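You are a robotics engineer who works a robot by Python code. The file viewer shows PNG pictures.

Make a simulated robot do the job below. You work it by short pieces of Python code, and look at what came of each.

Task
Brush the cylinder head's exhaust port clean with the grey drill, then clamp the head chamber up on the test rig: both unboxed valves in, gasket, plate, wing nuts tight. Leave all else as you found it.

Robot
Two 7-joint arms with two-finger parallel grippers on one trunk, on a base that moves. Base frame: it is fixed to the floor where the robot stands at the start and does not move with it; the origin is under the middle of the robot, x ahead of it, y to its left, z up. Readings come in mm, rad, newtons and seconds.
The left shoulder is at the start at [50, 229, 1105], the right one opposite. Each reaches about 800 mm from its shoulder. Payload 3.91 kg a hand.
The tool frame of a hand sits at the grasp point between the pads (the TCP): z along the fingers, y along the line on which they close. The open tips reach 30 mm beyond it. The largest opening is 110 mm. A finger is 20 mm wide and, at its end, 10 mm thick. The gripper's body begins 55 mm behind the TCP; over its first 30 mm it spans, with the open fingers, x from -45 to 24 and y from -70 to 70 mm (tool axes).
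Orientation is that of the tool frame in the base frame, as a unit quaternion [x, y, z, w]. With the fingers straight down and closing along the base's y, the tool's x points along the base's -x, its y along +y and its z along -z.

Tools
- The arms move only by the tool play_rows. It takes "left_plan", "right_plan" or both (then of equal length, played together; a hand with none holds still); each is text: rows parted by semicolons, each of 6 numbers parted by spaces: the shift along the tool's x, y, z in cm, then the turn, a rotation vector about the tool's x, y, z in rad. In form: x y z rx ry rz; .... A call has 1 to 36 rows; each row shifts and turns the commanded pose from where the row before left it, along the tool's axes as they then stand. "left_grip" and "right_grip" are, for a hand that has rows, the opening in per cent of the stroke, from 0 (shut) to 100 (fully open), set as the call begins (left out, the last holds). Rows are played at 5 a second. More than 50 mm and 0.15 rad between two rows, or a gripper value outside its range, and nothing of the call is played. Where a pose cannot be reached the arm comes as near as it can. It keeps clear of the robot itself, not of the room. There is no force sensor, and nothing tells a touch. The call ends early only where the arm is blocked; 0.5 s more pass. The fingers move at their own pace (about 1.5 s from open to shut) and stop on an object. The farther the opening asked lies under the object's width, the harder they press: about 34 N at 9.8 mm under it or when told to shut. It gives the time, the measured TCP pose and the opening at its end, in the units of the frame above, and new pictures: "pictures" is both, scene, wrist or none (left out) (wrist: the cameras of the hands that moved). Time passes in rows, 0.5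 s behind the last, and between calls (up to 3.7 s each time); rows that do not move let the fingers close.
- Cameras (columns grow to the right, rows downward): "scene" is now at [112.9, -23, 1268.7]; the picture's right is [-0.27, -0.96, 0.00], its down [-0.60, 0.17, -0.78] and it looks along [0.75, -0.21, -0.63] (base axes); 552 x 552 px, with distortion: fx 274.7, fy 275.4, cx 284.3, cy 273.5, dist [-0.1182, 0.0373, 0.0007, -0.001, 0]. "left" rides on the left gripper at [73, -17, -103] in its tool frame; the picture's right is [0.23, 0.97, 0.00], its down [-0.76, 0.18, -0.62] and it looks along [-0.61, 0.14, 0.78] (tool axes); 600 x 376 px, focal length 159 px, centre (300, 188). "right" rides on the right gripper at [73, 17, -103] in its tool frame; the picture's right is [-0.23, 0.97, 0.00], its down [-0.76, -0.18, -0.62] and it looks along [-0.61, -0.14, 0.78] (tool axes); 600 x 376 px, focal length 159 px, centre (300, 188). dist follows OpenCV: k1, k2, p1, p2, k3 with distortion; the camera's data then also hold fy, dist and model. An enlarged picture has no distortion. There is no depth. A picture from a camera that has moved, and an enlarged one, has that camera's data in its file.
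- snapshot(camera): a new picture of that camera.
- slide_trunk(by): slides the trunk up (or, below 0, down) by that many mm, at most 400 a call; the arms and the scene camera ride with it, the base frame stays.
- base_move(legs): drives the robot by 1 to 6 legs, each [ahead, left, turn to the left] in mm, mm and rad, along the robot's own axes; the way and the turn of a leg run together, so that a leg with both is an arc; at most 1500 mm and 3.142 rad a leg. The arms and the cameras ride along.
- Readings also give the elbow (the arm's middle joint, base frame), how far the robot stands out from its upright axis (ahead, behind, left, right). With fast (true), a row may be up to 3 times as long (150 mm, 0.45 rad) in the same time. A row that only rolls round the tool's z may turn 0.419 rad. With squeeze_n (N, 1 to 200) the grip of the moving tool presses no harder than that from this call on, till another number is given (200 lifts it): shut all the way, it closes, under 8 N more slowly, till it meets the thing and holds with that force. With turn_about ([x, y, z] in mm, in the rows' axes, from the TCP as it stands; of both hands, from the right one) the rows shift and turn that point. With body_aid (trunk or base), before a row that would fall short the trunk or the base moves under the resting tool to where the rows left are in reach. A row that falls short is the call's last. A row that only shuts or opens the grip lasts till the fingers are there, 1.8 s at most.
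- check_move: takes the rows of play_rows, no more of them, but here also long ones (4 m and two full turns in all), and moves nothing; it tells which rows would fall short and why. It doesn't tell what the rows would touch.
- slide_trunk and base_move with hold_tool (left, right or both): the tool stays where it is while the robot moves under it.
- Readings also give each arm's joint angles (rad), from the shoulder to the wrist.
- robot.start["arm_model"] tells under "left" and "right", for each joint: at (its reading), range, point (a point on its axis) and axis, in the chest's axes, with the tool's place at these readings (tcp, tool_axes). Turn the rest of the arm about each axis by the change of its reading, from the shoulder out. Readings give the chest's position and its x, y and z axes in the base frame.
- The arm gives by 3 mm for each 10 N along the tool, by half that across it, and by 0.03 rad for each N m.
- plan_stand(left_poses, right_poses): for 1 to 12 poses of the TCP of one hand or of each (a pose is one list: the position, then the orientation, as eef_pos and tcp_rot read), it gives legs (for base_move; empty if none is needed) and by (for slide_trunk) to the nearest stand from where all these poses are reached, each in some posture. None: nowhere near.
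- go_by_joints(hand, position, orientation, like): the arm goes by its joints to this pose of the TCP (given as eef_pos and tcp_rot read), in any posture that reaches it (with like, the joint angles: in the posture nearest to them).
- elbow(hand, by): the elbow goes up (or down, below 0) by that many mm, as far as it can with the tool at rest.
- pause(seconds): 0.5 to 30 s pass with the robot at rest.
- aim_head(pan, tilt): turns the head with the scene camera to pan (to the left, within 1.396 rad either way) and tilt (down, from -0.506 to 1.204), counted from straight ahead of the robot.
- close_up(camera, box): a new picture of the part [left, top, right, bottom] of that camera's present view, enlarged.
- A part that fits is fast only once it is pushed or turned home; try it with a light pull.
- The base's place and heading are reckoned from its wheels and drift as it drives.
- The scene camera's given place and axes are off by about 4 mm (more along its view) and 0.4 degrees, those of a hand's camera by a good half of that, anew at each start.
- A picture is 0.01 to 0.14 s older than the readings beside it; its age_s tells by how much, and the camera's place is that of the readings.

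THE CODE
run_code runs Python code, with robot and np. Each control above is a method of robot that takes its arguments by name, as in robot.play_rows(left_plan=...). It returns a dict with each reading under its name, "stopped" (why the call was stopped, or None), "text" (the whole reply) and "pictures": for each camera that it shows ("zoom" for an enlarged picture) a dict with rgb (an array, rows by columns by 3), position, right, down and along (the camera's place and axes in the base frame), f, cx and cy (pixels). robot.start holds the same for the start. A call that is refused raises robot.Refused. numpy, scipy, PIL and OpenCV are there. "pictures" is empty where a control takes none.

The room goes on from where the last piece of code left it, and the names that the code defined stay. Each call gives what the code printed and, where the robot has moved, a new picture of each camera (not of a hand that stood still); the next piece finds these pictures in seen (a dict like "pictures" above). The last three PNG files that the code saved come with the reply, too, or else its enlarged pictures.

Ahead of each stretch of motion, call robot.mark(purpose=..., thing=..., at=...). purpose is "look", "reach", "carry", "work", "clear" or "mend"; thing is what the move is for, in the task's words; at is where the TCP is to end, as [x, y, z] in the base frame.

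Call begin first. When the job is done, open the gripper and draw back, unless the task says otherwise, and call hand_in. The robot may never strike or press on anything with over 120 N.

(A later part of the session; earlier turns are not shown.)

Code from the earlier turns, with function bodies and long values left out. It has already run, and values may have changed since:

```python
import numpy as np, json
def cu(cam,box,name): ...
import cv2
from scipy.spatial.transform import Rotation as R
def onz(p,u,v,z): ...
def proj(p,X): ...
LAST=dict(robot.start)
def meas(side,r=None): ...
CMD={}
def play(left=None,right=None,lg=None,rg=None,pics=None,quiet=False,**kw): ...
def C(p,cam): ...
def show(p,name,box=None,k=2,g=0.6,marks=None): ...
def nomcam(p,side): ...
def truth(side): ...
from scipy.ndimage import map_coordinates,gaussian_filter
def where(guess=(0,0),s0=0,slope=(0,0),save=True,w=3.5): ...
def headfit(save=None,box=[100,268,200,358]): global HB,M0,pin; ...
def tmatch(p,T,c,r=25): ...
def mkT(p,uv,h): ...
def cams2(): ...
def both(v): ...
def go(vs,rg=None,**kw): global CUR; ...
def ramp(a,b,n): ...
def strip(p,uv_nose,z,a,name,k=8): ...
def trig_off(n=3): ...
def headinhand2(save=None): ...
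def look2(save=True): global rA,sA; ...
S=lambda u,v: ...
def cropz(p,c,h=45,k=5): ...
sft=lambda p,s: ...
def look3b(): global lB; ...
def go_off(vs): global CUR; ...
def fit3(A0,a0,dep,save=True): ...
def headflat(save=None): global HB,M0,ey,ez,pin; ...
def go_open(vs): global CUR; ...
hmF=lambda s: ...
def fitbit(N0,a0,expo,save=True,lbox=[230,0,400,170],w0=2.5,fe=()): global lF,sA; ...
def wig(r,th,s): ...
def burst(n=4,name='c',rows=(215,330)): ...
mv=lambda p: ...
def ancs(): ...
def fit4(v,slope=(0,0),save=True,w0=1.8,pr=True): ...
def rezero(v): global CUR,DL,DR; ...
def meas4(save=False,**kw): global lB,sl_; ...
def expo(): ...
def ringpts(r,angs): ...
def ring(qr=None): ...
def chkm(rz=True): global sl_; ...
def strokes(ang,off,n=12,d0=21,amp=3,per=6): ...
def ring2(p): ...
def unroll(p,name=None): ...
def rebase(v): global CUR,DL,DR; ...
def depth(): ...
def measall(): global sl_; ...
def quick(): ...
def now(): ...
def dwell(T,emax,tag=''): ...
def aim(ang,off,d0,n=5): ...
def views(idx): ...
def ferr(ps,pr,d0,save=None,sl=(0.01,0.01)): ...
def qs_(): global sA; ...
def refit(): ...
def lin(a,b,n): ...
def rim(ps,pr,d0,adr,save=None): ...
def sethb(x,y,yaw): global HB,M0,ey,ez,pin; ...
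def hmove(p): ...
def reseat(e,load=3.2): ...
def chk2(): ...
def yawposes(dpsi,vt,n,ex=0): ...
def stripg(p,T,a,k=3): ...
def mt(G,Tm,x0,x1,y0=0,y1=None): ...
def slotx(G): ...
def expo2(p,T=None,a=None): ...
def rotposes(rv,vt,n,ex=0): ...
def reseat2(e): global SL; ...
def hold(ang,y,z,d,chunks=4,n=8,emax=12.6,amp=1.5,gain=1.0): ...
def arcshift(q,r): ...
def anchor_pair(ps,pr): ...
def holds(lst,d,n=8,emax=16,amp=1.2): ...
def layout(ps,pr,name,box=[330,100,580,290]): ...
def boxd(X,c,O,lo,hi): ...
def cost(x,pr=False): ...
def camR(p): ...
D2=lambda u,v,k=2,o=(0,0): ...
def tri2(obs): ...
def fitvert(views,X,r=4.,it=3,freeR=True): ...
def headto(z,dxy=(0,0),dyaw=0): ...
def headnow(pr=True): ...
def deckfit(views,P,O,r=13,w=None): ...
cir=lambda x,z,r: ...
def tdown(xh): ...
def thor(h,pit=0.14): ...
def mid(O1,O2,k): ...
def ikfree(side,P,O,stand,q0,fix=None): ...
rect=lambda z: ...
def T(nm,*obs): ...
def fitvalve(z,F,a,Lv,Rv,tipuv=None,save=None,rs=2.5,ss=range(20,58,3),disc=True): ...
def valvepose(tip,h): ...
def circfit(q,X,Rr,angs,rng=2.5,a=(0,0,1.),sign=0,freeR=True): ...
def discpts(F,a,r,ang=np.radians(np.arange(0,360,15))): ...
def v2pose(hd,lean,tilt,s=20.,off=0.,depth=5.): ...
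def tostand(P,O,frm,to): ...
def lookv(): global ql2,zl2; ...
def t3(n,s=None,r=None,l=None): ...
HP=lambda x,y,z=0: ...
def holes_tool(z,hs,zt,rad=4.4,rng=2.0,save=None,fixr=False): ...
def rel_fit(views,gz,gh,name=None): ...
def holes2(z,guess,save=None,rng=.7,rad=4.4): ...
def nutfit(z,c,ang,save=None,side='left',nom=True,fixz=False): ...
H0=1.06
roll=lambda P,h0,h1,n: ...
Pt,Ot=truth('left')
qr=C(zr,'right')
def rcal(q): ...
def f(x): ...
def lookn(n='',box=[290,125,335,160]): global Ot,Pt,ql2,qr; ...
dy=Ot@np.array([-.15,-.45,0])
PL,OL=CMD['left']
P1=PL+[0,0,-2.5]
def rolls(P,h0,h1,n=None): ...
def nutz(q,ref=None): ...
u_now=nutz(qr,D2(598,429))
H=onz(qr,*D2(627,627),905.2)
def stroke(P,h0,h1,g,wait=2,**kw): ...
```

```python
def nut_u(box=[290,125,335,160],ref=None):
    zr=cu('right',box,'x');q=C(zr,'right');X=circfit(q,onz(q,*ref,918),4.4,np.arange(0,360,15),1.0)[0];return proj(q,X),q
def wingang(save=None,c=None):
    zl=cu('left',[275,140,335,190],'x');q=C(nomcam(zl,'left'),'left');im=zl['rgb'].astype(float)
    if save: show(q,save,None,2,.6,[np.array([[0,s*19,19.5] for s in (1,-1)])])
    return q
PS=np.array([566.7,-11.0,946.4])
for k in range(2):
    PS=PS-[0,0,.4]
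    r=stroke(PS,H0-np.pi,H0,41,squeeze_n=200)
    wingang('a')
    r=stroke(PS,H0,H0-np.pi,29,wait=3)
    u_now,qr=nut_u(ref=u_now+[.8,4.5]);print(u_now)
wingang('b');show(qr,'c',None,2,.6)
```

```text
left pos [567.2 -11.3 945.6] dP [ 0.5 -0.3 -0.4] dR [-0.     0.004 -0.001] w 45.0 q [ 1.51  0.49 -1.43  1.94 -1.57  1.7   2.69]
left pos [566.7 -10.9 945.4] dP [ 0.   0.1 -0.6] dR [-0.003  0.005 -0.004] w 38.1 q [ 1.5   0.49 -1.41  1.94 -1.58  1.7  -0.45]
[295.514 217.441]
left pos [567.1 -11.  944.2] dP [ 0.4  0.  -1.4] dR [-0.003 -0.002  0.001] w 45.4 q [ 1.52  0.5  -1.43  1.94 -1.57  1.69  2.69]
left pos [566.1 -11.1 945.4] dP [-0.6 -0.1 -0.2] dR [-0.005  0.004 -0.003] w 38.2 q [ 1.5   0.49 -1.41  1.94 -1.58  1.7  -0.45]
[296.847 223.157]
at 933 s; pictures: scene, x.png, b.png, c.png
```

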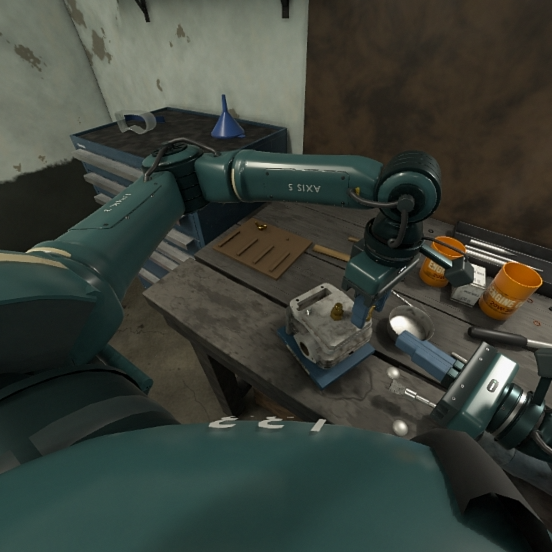

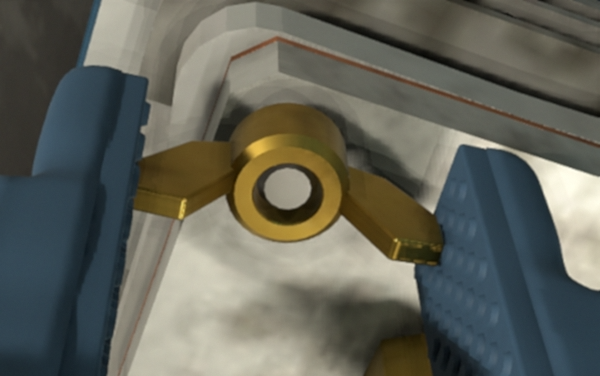

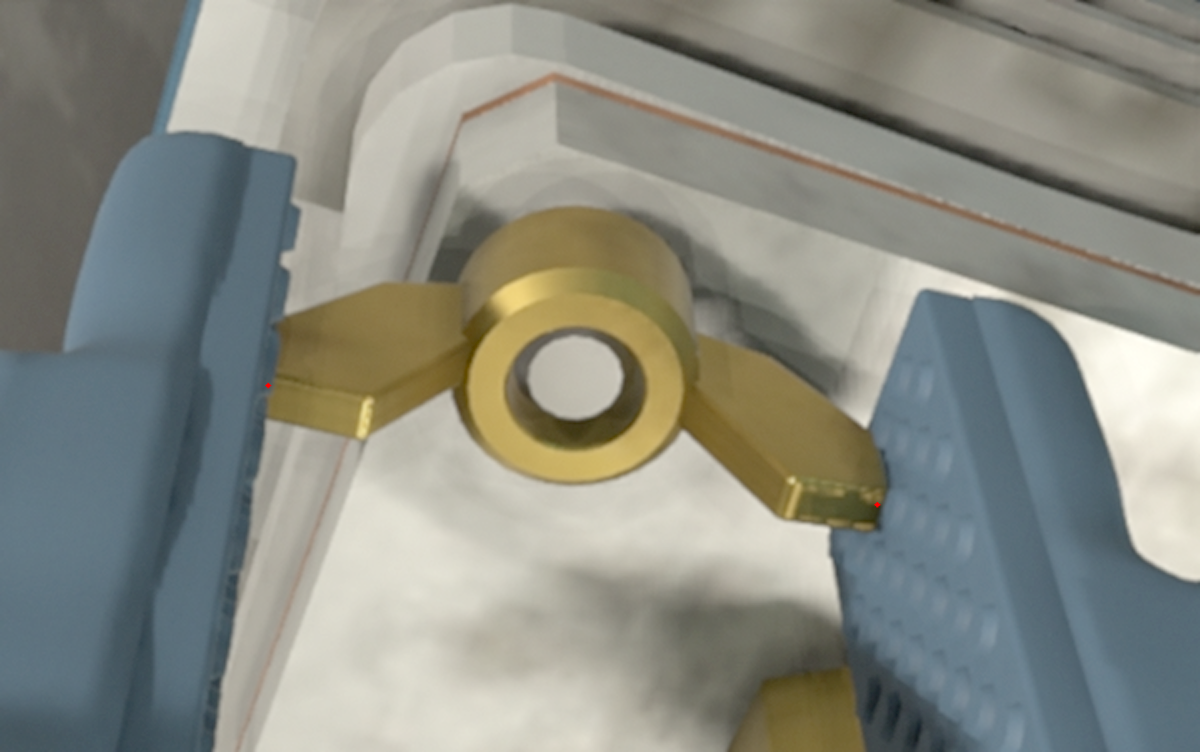

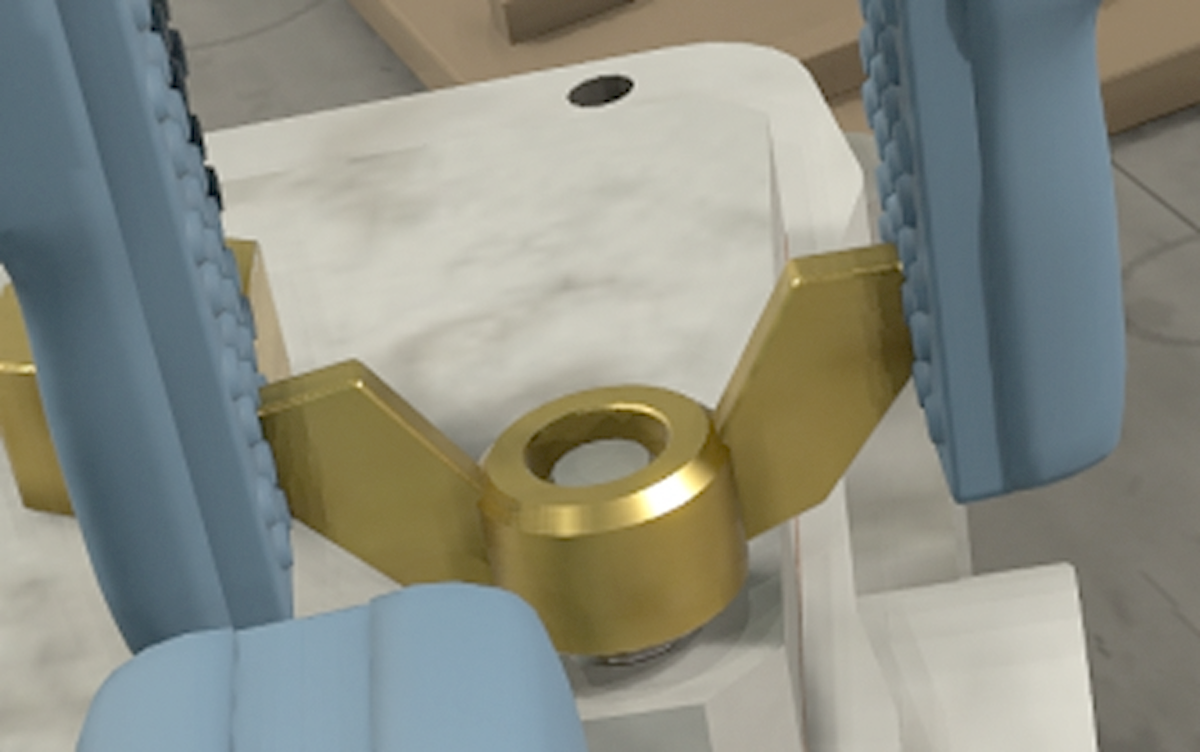

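```python
for k in range(4):
    PS=PS-[0,0,.2]
    r=stroke(PS,H0-np.pi,H0,41)
    r=stroke(PS,H0,H0-np.pi,29,wait=3)
    u_now,qr=nut_u(ref=u_now+[.8,4.5]);print(u_now)
    lag=R.from_matrix(meas('left')[1]@CMD['left'][1].T).as_rotvec()[2]
    if lag>.012 or r.get('stopped') or u_now[1]>240: break
wingang('b');show(qr,'c',None,2,.6)
```

```text
left pos [567.1  -9.5 944.2] dP [ 0.4  1.5 -1.2] dR [0.002 0.004 0.001] w 44.9 q [ 1.47  0.49 -1.41  1.94 -1.61  1.71  2.69]
left pos [566.6 -10.9 943.9] dP [-0.1  0.1 -1.5] dR [-0.     0.004 -0.006] w 37.9 q [ 1.48  0.49 -1.42  1.94 -1.6   1.7  -0.46]
[297.337 226.283]
left pos [568.8  -8.3 944. ] dP [ 2.1  2.7 -1.2] dR [-0.002  0.003  0.005] w 44.9 q [ 1.46  0.5  -1.4   1.94 -1.61  1.71  2.69]
left pos [565.7 -11.5 943.5] dP [-1.  -0.5 -1.7] dR [-0.009  0.007 -0.004] w 38.1 q [ 1.48  0.49 -1.42  1.94 -1.6   1.69 -0.45]
[295.935 229.962]
left pos [567.1  -9.7 945.8] dP [0.4 1.3 0.8] dR [0.001 0.003 0.003] w 45.1 q [ 1.48  0.49 -1.4   1.94 -1.6   1.72  2.7 ]
left pos [566.9 -11.1 943.7] dP [ 0.2 -0.1 -1.3] dR [-0.005  0.001 -0.004] w 38.0 q [ 1.49  0.49 -1.43  1.94 -1.59  1.69 -0.45]
[296.587 238.458]
left pos [567.5  -9.8 944.5] dP [ 0.8  1.2 -0.3] dR [0.003 0.006 0.003] w 44.9 q [ 1.47  0.49 -1.41  1.94 -1.61  1.71  2.69]
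left pos [566.8 -10.4 944.1] dP [ 0.1  0.6 -0.7] dR [-0.001  0.006 -0.003] w 37.8 q [ 1.48  0.49 -1.42  1.94 -1.6   1.69 -0.45]
[301.568 238.286]
at 957 s; pictures: scene, x.png, b.png, c.png
```

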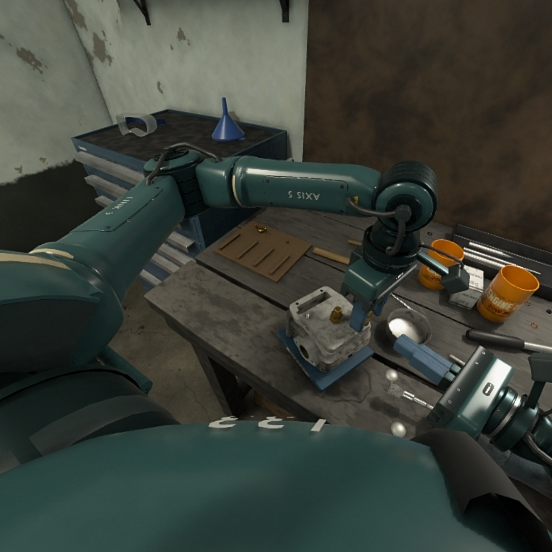

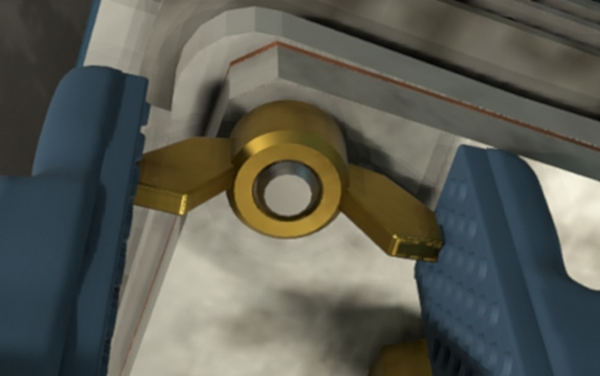

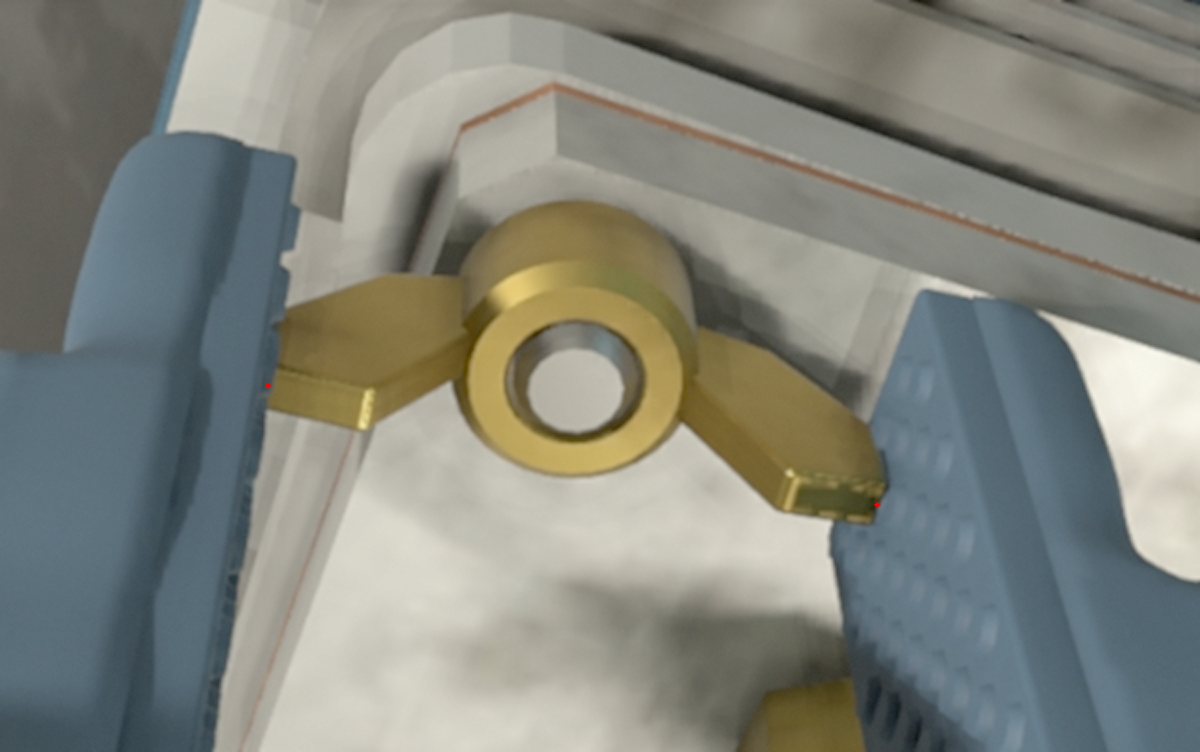

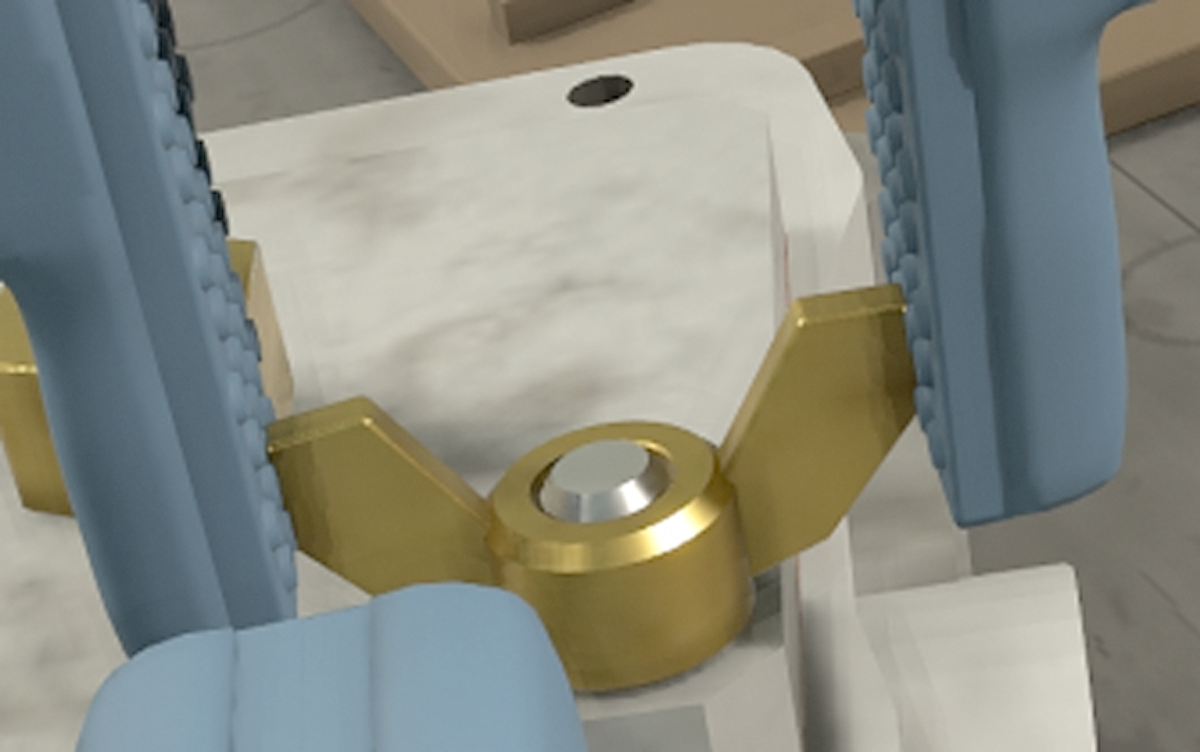

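```python
def wingslip(save=None,zt=21.):
    zl=cu('left',[275,140,335,190],'x');q=C(nomcam(zl,'left'),'left');im=cv2.GaussianBlur(zl['rgb'],(0,0),1.).astype(float)
    m=(im[...,2]<.55*im[...,0])&(im[...,1]>.6*im[...,0])&(im[...,0]>30)
    vs,us=np.nonzero(m);c=np.array(q['position']);d=(np.array(q['along'])[None]+((us-q['cx'])/q['f'])[:,None]*np.array(q['right'])+((vs-q['cy'])/q['f'])[:,None]*np.array(q['down']))
    X=c+d*((zt+3-c[2])/d[:,2])[:,None];rr=np.hypot(X[:,0],X[:,1]);k=(rr>13.5)&(rr<18)
    a=X[k&(X[:,1]>0)].mean(0);b=X[k&(X[:,1]<0)].mean(0)
    if save: show(q,save,None,2,.6)
    return float(np.arctan2(a[0]-b[0],a[1]-b[1]))
def lag(): 
    return float(R.from_matrix(meas('left')[1]@CMD['left'][1].T).as_rotvec()[2])
def lag2():
    return float(R.from_matrix(truth('left')[1]@CMD['left'][1].T).as_rotvec()[2])
s0=wingslip();print('ref',s0,lag(),lag2())
h=H0-np.pi
for st in (.8,.4,.4,.4,.3):
    r=play(left=rolls(PS,h,h-st,n=2 if st<.5 else 3),lg=0,quiet=True);h-=st
    s=wingslip();l=lag();print('h %.2f q7 %.2f lag %.4f %.4f slip %.3f w %.1f'%(h,LAST['left_joint angles'][6],l,lag2(),s-s0,LAST['left_gripper_width']),r.get('stopped'))
    if l>.012 or abs(s-s0)>.05 or r.get('stopped'): break
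wingslip('b');zr=cu('right',[290,125,335,160],'x');show(zr,'c',None,2,.6)
```

```text
ref -0.036233965595598105 -0.0028427388044809272 -0.0034337410087966268
h -2.88 q7 -1.25 lag 0.0006 -0.0008 slip -0.003 w 37.9 None
h -3.28 q7 -1.66 lag -0.0082 -0.0085 slip 0.002 w 37.9 None
h -3.68 q7 -2.05 lag -0.0029 -0.0015 slip -0.013 w 37.9 None
h -4.08 q7 -2.45 lag -0.0007 -0.0011 slip -0.056 w 37.9 None
at 960 s; pictures: scene, left, b.png, x.png, c.png
```

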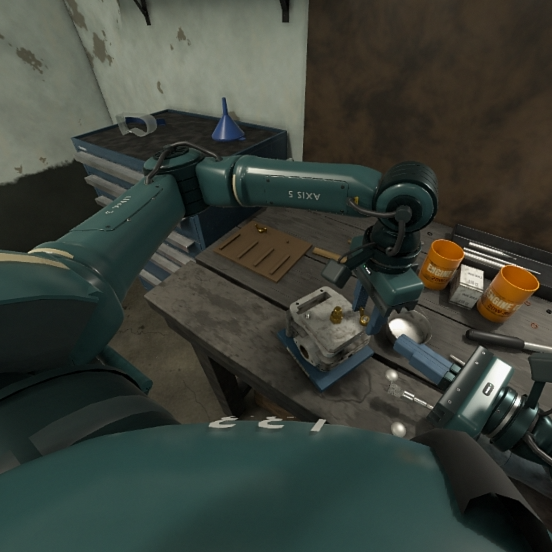

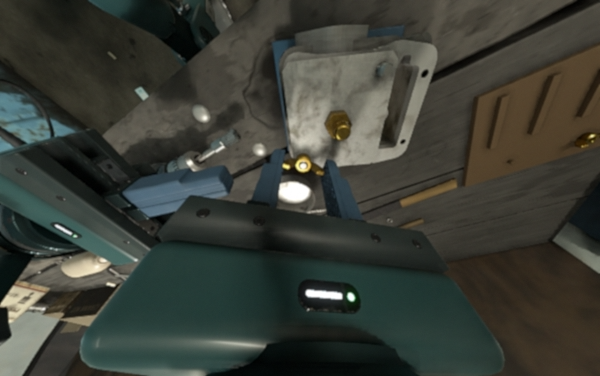

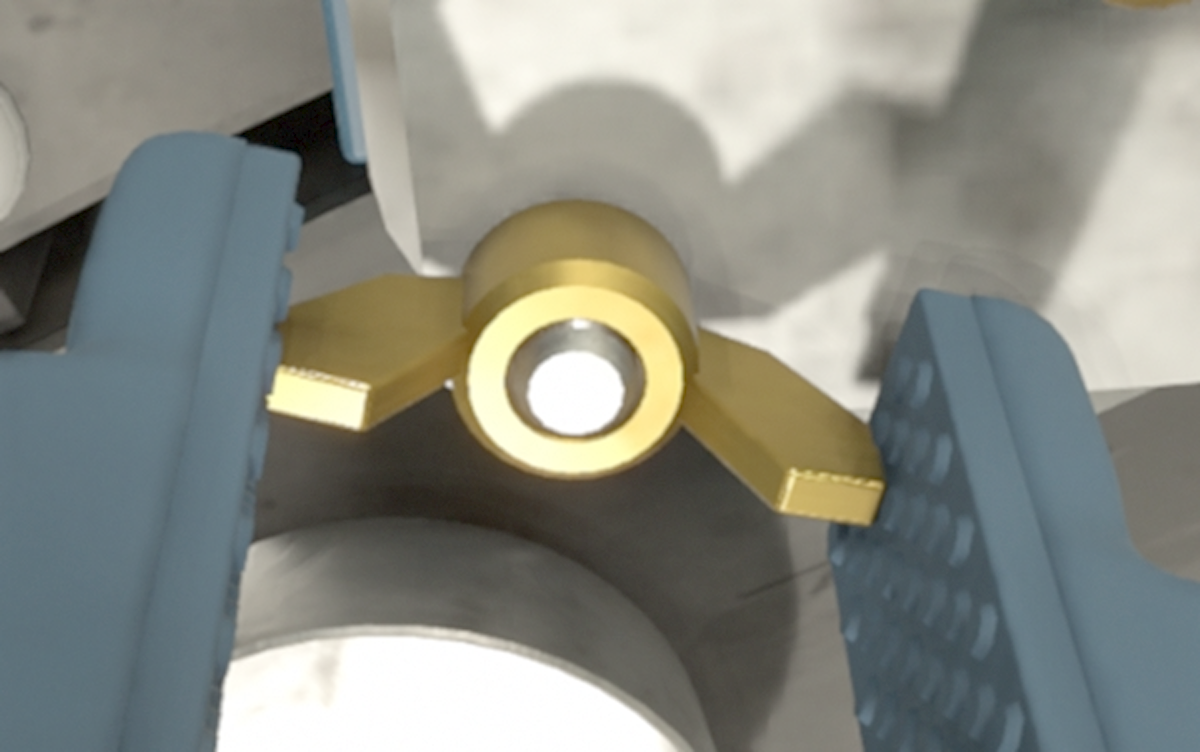

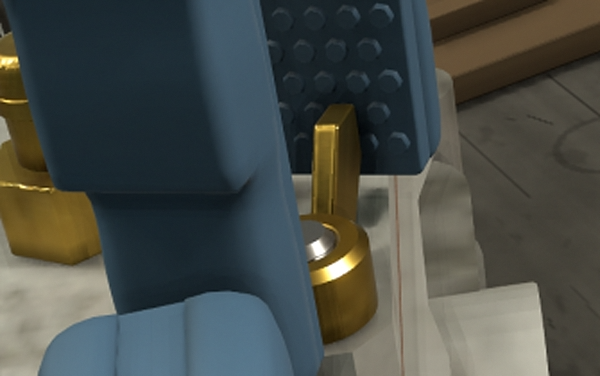

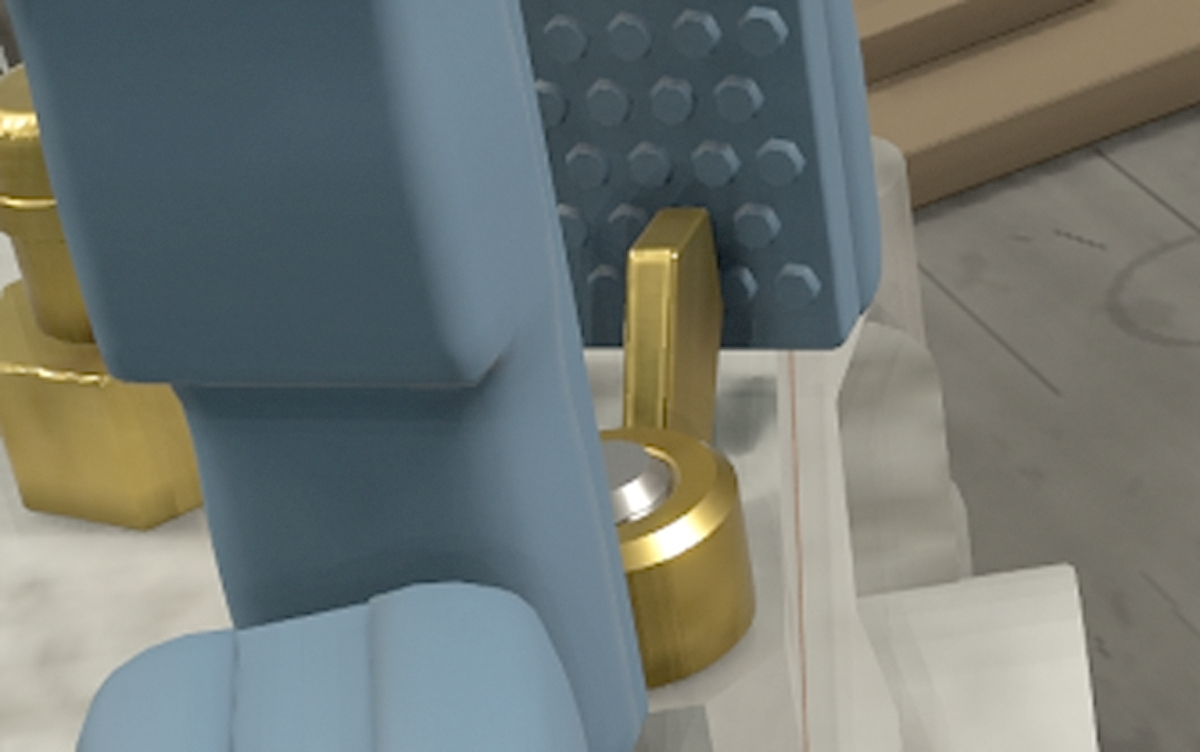

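```python
def wingimg():
    zl=cu('left',[275,140,335,190],'x');q=C(nomcam(zl,'left'),'left');im=cv2.GaussianBlur(zl['rgb'].astype(np.float32),(0,0),1.2)
    im=np.log(im+20);gx=cv2.Sobel(im,cv2.CV_32F,1,0);gy=cv2.Sobel(im,cv2.CV_32F,0,1);g=np.sqrt((gx**2+gy**2).sum(2));g=np.minimum(g,np.percentile(g,96))
    ch=im[...,0]-im[...,2]
    return q,g,np.clip(ch,0.2,.6)
qref,gref,cref=wingimg()
def slipnow(save=None):
    q,g,ch=wingimg();out=[]
    for s in (1,-1):
        xs,ys=np.meshgrid(np.arange(-3,7.5,.15),s*np.arange(12,17.5,.15));best=[]
        def samp(img,dx):
            P=np.c_[xs.ravel()+dx,ys.ravel(),np.full(xs.size,21.)]-np.array(q['position']);z=P@np.array(q['along'])
            return map_coordinates(img,[q['cy']+q['f']*(P@np.array(q['down']))/z,q['cx']+q['f']*(P@np.array(q['right']))/z],order=1,mode='nearest')
        a=samp(gref,0);a2=samp(cref,0);ds=np.arange(-7,7,.05)
        sc=[np.corrcoef(a,samp(g,d))[0,1]+np.corrcoef(a2,samp(ch,d))[0,1] for d in ds];out.append((ds[int(np.argmax(sc))],max(sc)))
    if save: show(q,save,None,2,.6)
    return (out[0][0]-out[1][0])/29.5,np.round(out,2).tolist()
r=stroke(PS,h,h+np.pi,41);h+=np.pi
print(slipnow())
r=stroke(PS,h,h-.4,0,wait=3);h-=.4
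for i in range(7):
    s=slipnow();l=lag();print('h %.2f q7 %.2f lag %.4f %.4f w %.1f'%(h,LAST['left_joint angles'][6],l,lag2(),LAST['left_gripper_width']),s,r.get('stopped'))
    if l>.012 or abs(s[0])>.05 or r.get('stopped') or i==6: break
    r=play(left=rolls(PS,h,h-.4,n=2),quiet=True);h-=.4
slipnow('b');zr=cu('right',[290,125,335,160],'x');show(zr,'c',None,2,.6)
```

```text
left pos [568.2 -10.6 945.4] dP [1.5 0.4 0.6] dR [-0.002  0.005 -0.003] w 44.7 q [ 1.49  0.49 -1.42  1.94 -1.59  1.7   0.69]
(np.float64(0.00847457627118638), [[1.7, 1.51], [1.45, 1.23]])
left pos [565.9 -11.2 944.6] dP [-0.8 -0.2 -0.2] dR [-0.006  0.005  0.003] w 37.8 q [ 1.49  0.5  -1.42  1.94 -1.59  1.7   0.3 ]
h -1.34 q7 0.29 lag 0.0030 0.0007 w 37.8 (np.float64(-0.005084745762711816), [[1.25, 1.5], [1.4, 1.27]]) None
h -1.74 q7 -0.10 lag 0.0035 0.0048 w 37.8 (np.float64(-0.0016949152542373122), [[1.35, 1.45], [1.4, 1.22]]) None
h -2.14 q7 -0.51 lag -0.0027 -0.0010 w 37.8 (np.float64(0.0016949152542373122), [[1.45, 1.48], [1.4, 1.16]]) None
h -2.54 q7 -0.90 lag 0.0058 0.0069 w 37.8 (np.float64(-0.0016949152542373122), [[1.4, 1.55], [1.45, 1.07]]) None
h -2.94 q7 -1.31 lag 0.0027 0.0042 w 37.8 (np.float64(0.0), [[1.4, 1.53], [1.4, 1.14]]) None
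h -3.34 q7 -1.71 lag 0.0021 0.0028 w 37.8 (np.float64(0.00847457627118644), [[1.65, 1.52], [1.4, 1.18]]) None
h -3.74 q7 -2.10 lag 0.0143 0.0153 w 37.8 (np.float64(0.027118644067796512), [[2.05, 1.6], [1.25, 1.63]]) None
at 970 s; pictures: scene, left, b.png, x.png, c.png
```

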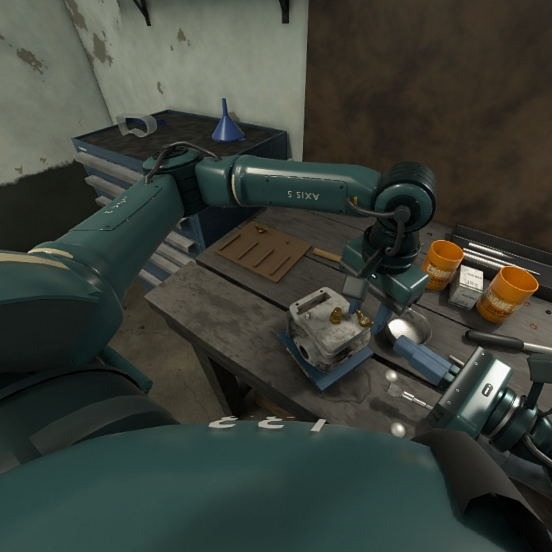

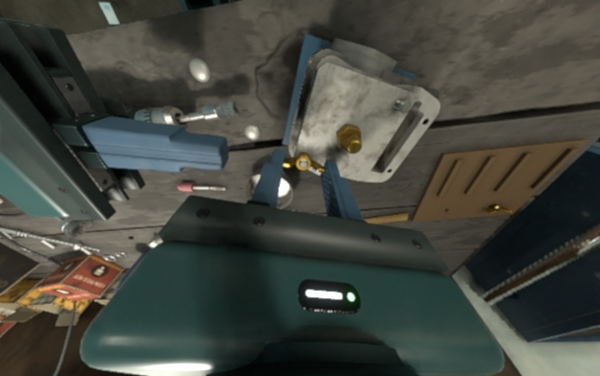

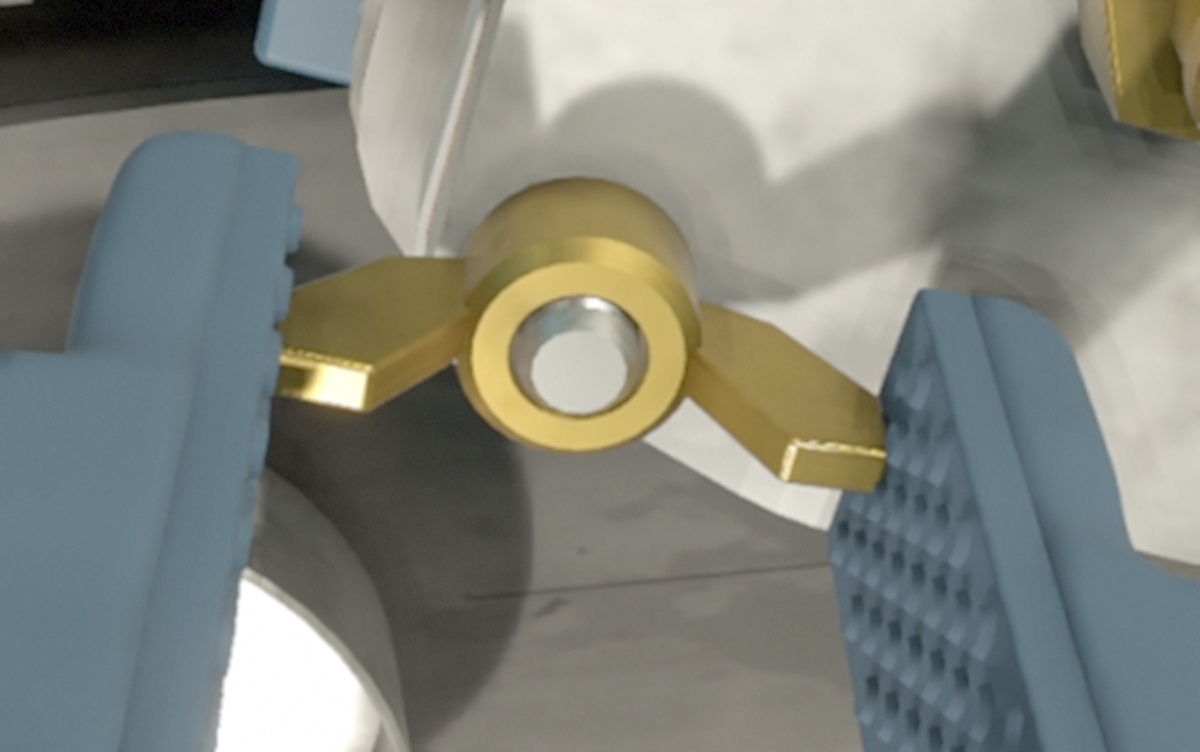

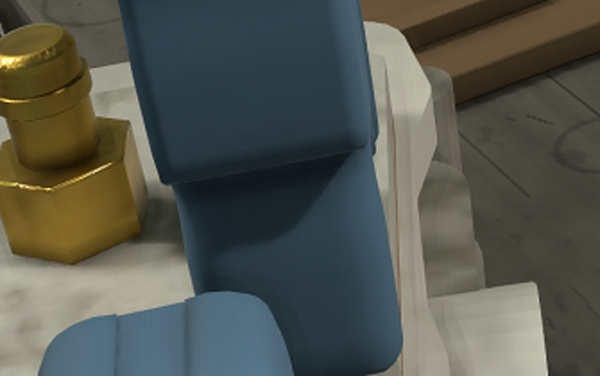

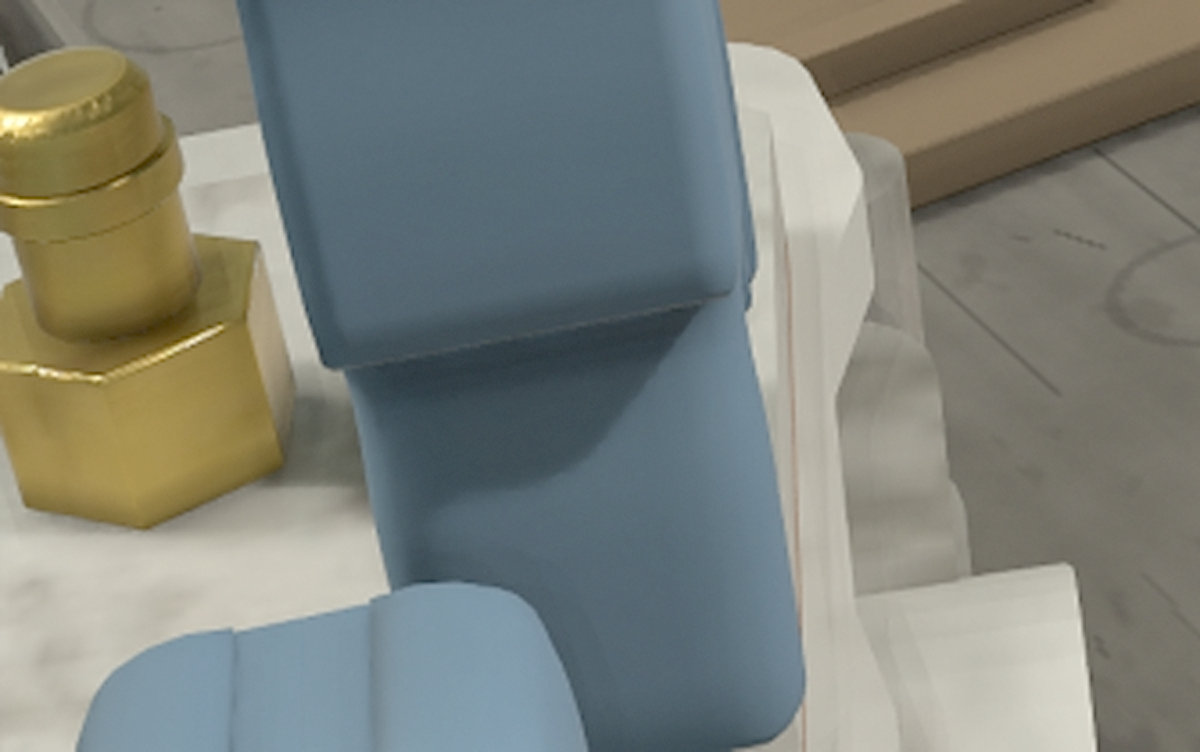

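```python
for i in range(4):
    r=play(left=rolls(PS,h,h-.15,n=1),quiet=True);h-=.15
    s=slipnow();l=lag();print('h %.2f q7 %.2f lag %.4f %.4f w %.1f'%(h,LAST['left_joint angles'][6],l,lag2(),LAST['left_gripper_width']),s,r.get('stopped'))
    if l>.04 or abs(s[0])>.09 or r.get('stopped'): break
slipnow('b');zr=cu('right',[250,110,335,163],'x');show(zr,'c',None,2,.6)
```

```text
h -3.89 q7 -2.25 lag 0.0138 0.0143 w 37.8 (np.float64(0.03728813559322021), [[2.3, 1.66], [1.2, 1.83]]) None
h -4.04 q7 -2.40 lag 0.0069 0.0075 w 37.7 (np.float64(0.08305084745762685), [[2.85, 1.63], [0.4, 1.89]]) None
numpy/lib/_function_base_impl.py:3065: RuntimeWarning: invalid value encountered in divide
  c /= stddev[:, None]
numpy/lib/_function_base_impl.py:3066: RuntimeWarning: invalid value encountered in divide
  c /= stddev[None, :]
h -4.19 q7 -2.56 lag 0.0039 0.0033 w 37.1 (np.float64(-0.1525423728813554), [[-7.0, nan], [-2.5, 1.49]]) None
at 971 s; pictures: scene, left, b.png, x.png, c.png
```

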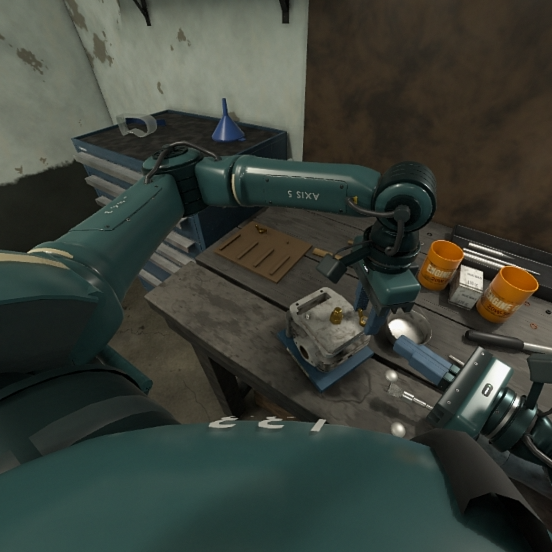

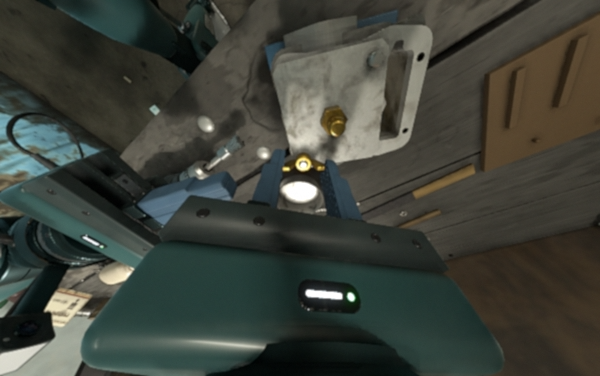

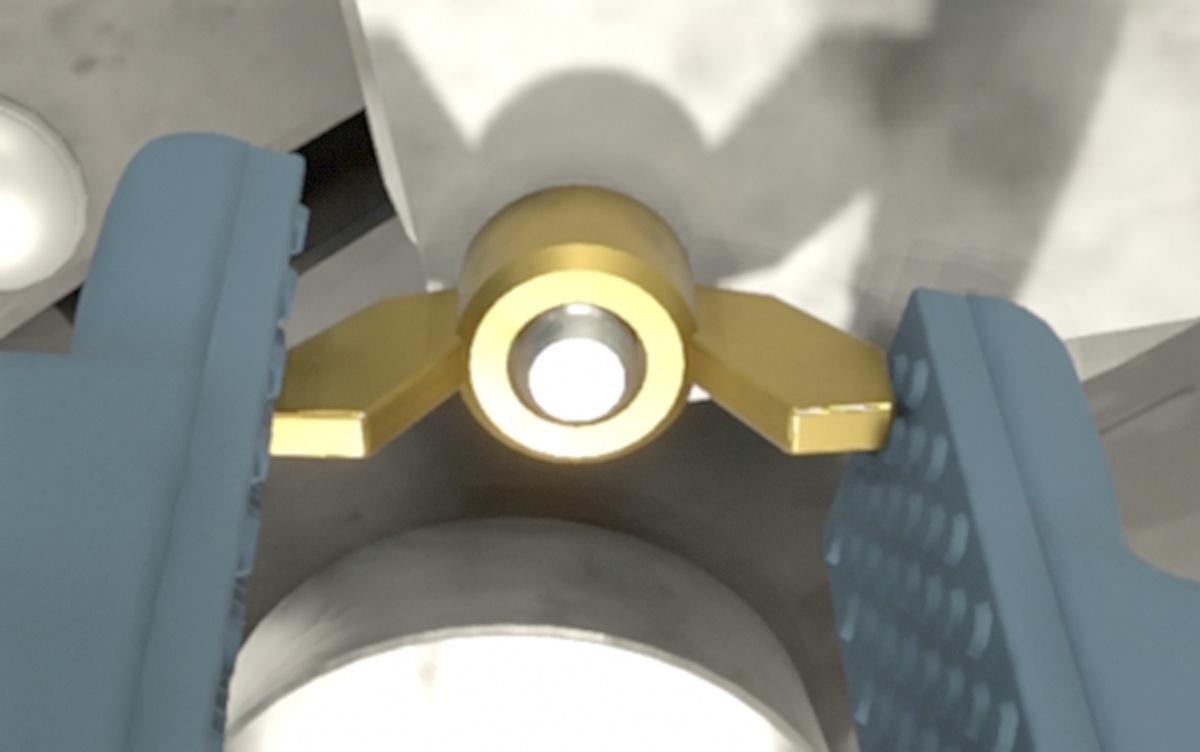

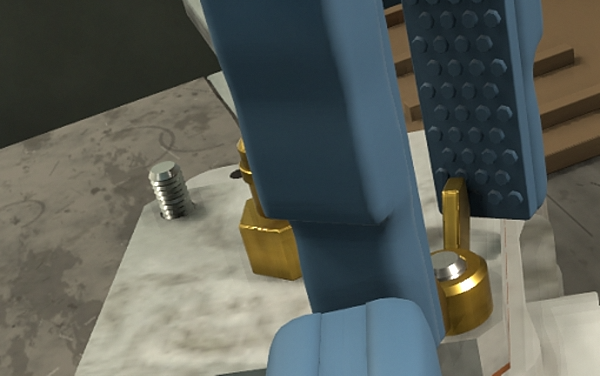

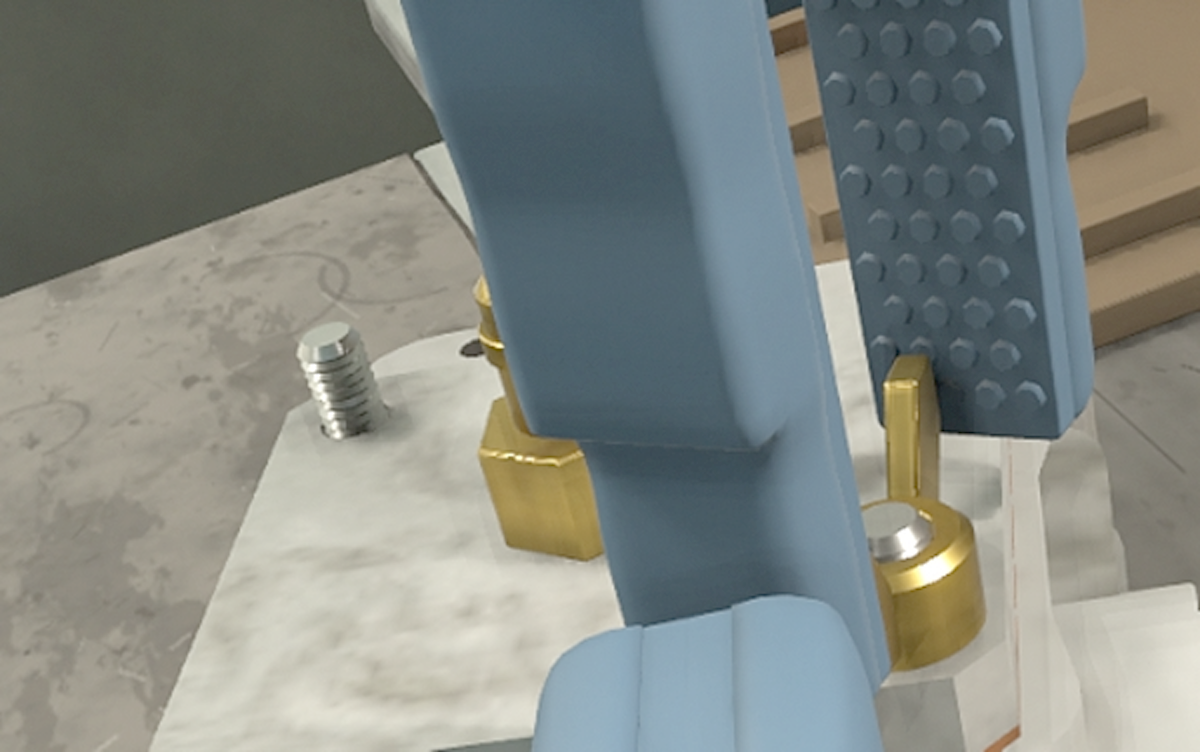

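```python
hn=-3.965
r=stroke(PS,h,-2.65,41);h=-2.65
PD=PS-[0,0,5.5];O_=tdown(h)
r=play(left=[(PS,O_),(PS,O_),(PS-[0,0,2.7],O_),(PD,O_)],lg=17)
zl=cu('left',[275,140,335,190],'x');show(zl,'a',None,2,.6)
zr=cu('right',[290,125,335,160],'x');show(zr,'c',None,2,.6)
```

```text
left pos [567.6 -10.4 944.8] dP [0.9 0.6 0. ] dR [ 0.002  0.002 -0.003] w 45.2 q [ 1.46  0.49 -1.43  1.94 -1.62  1.69 -1.02]
left pos [567.1  -9.9 939. ] dP [ 0.4  1.1 -0.3] dR [ 0.002  0.002 -0.003] w 19.1 q [ 1.46  0.49 -1.44  1.94 -1.64  1.68 -1.02]
at 975 s; pictures: scene, left, a.png, x.png, c.png
```

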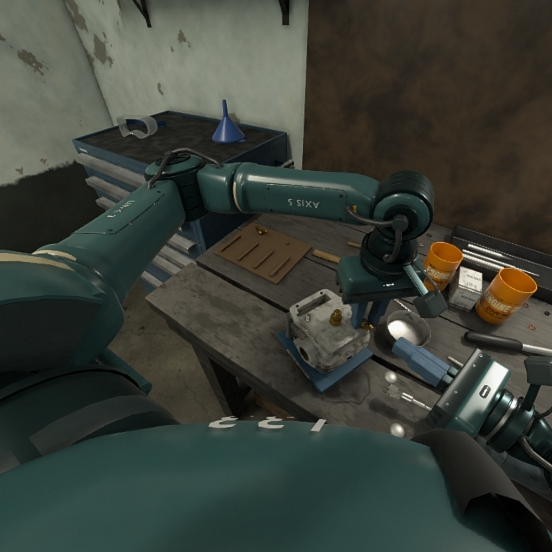

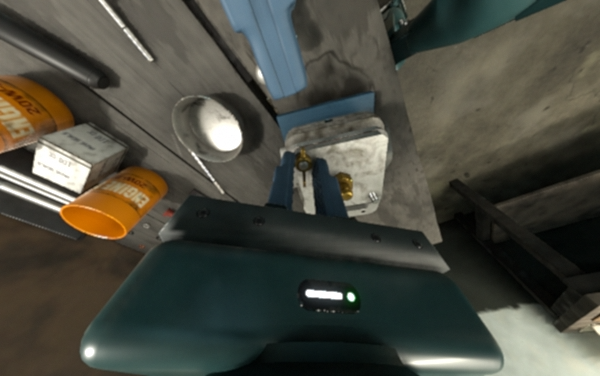

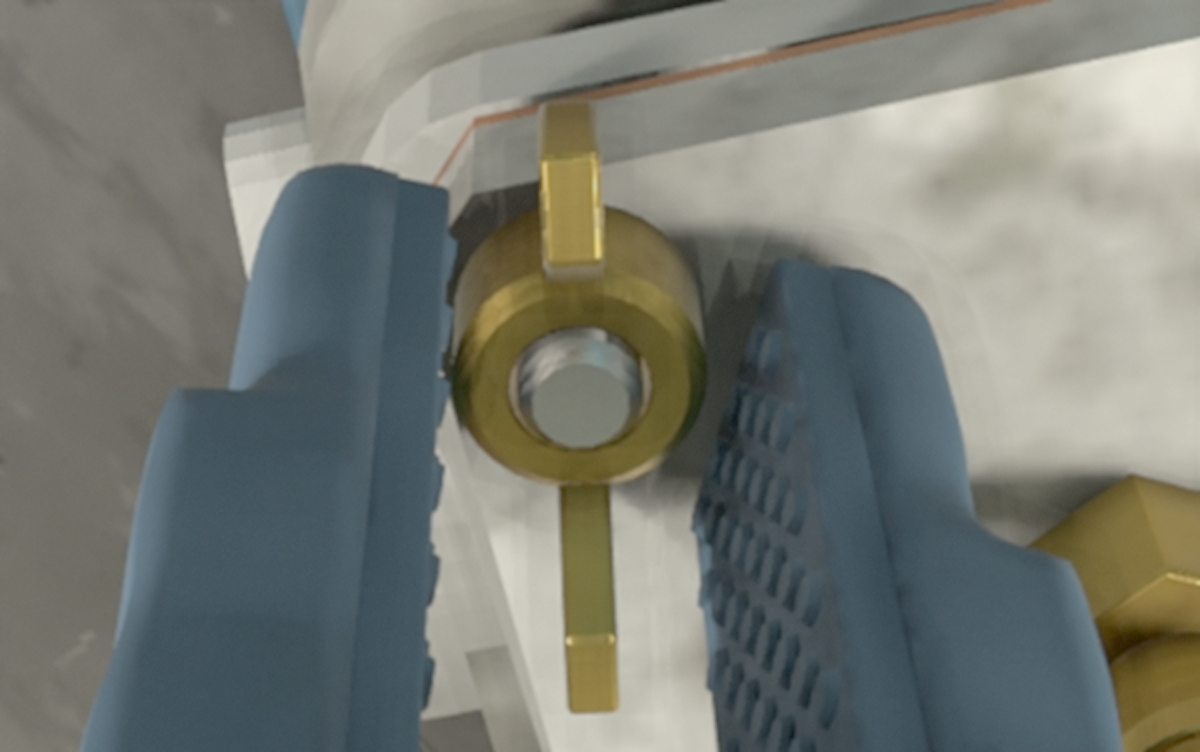

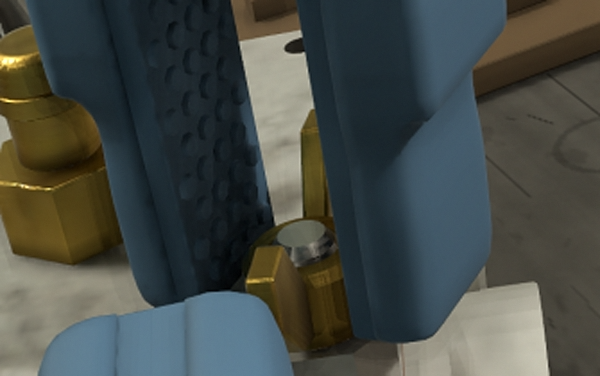

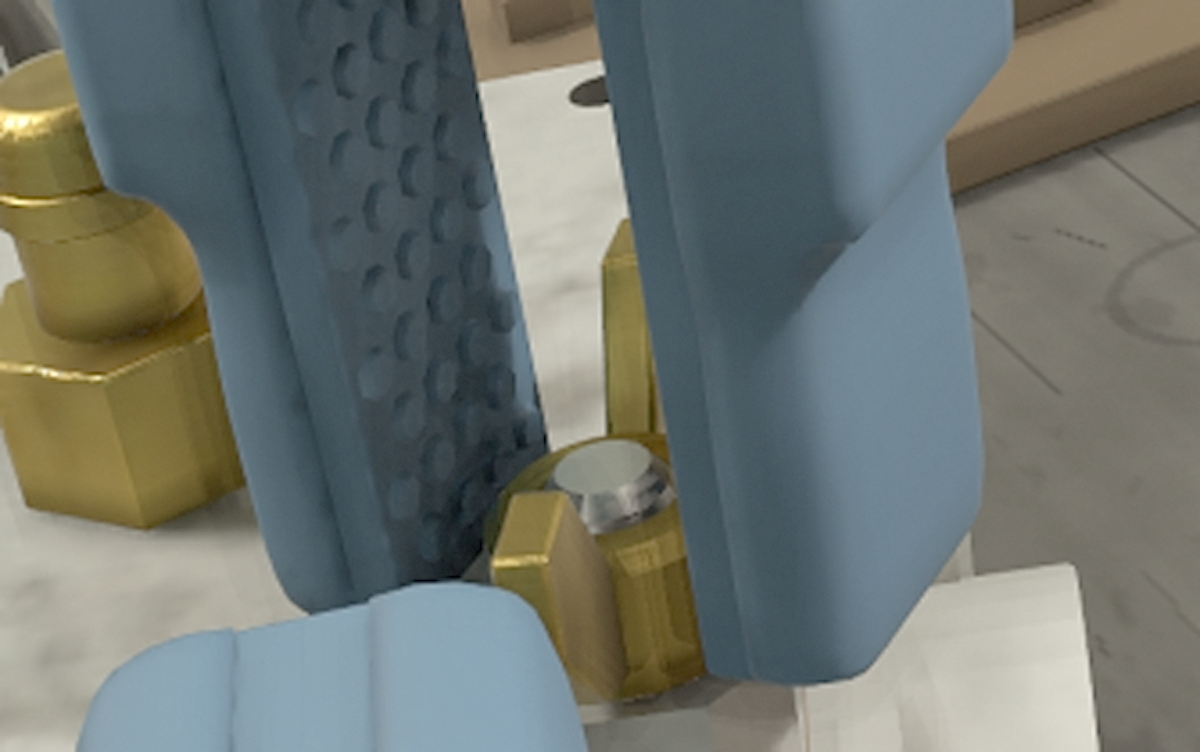

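```python
from scipy.optimize import minimize
def wingdir(a0,zt,save=None,rng=.45):
    """angle of the wing line in the tool frame (0 = tool x), from the two flat wing tops"""
    q,g,ch=wingimg();c=np.array(q['position'])
    def samp(P):
        P=P-c;z=P@np.array(q['along']);return map_coordinates(g,[q['cy']+q['f']*(P@np.array(q['down']))/z,q['cx']+q['f']*(P@np.array(q['right']))/z],order=1,mode='nearest')
    L=np.array([[s*r_,t*1.5] for s in (1,-1) for t in (1,-1) for r_ in np.arange(13.7,19,.5)]+[[s*r_,t] for s in (1,-1) for r_ in (13.5,19) for t in np.arange(-1.2,1.3,.4)])
    def pts(x):
        ca,sa=np.cos(x[0]),np.sin(x[0]);return np.c_[x[1]+L[:,0]*ca-L[:,1]*sa,x[2]+L[:,0]*sa+L[:,1]*ca,np.full(len(L),zt)]
    best=max(((samp(pts((a,dx,dy))).mean(),a,dx,dy) for a in np.arange(a0-rng,a0+rng,.02) for dx in np.arange(-2,2.1,.4) for dy in np.arange(-1.6,1.7,.4)))
    s=minimize(lambda x:-samp(pts(x)).mean(),best[1:],method='Nelder-Mead',options=dict(initial_simplex=np.array(best[1:])+np.r_[[[0,0,0]],np.diag([.01,.2,.2])]))
    if save: show(q,save,None,2,.6,[pts(s.x)])
    return s.x
def hand_h(): 
    O=truth('left')[1];return np.arctan2(O[1,0],O[0,0])
def report(x):
    hh=CMD['left'][1];hc=h+lag();print('h %.2f lag %.4f %.4f w %.1f'%(h,lag(),lag2(),LAST['left_gripper_width']),'rel',x.round(2),'wing heading %.3f'%(hc-x[0]),r.get('stopped'))
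x=wingdir(-.25,16.6,'a');report(x)
r=play(left=[(PD,tdown(h))]+rolls(PD,h,h-.45,n=3),lg=0,quiet=True);h-=.45
x=wingdir(-.45,16.6,'b',.25);report(x)
```

```text
h -2.65 lag -0.0026 -0.0019 w 19.1 rel [-0.28  1.03 -0.07] wing heading -2.377 None
h -3.10 lag 0.0124 0.0128 w 15.2 rel [-0.55  0.52 -0.16] wing heading -2.538 None
at 976 s; pictures: scene, left, a.png, x.png, b.png
```

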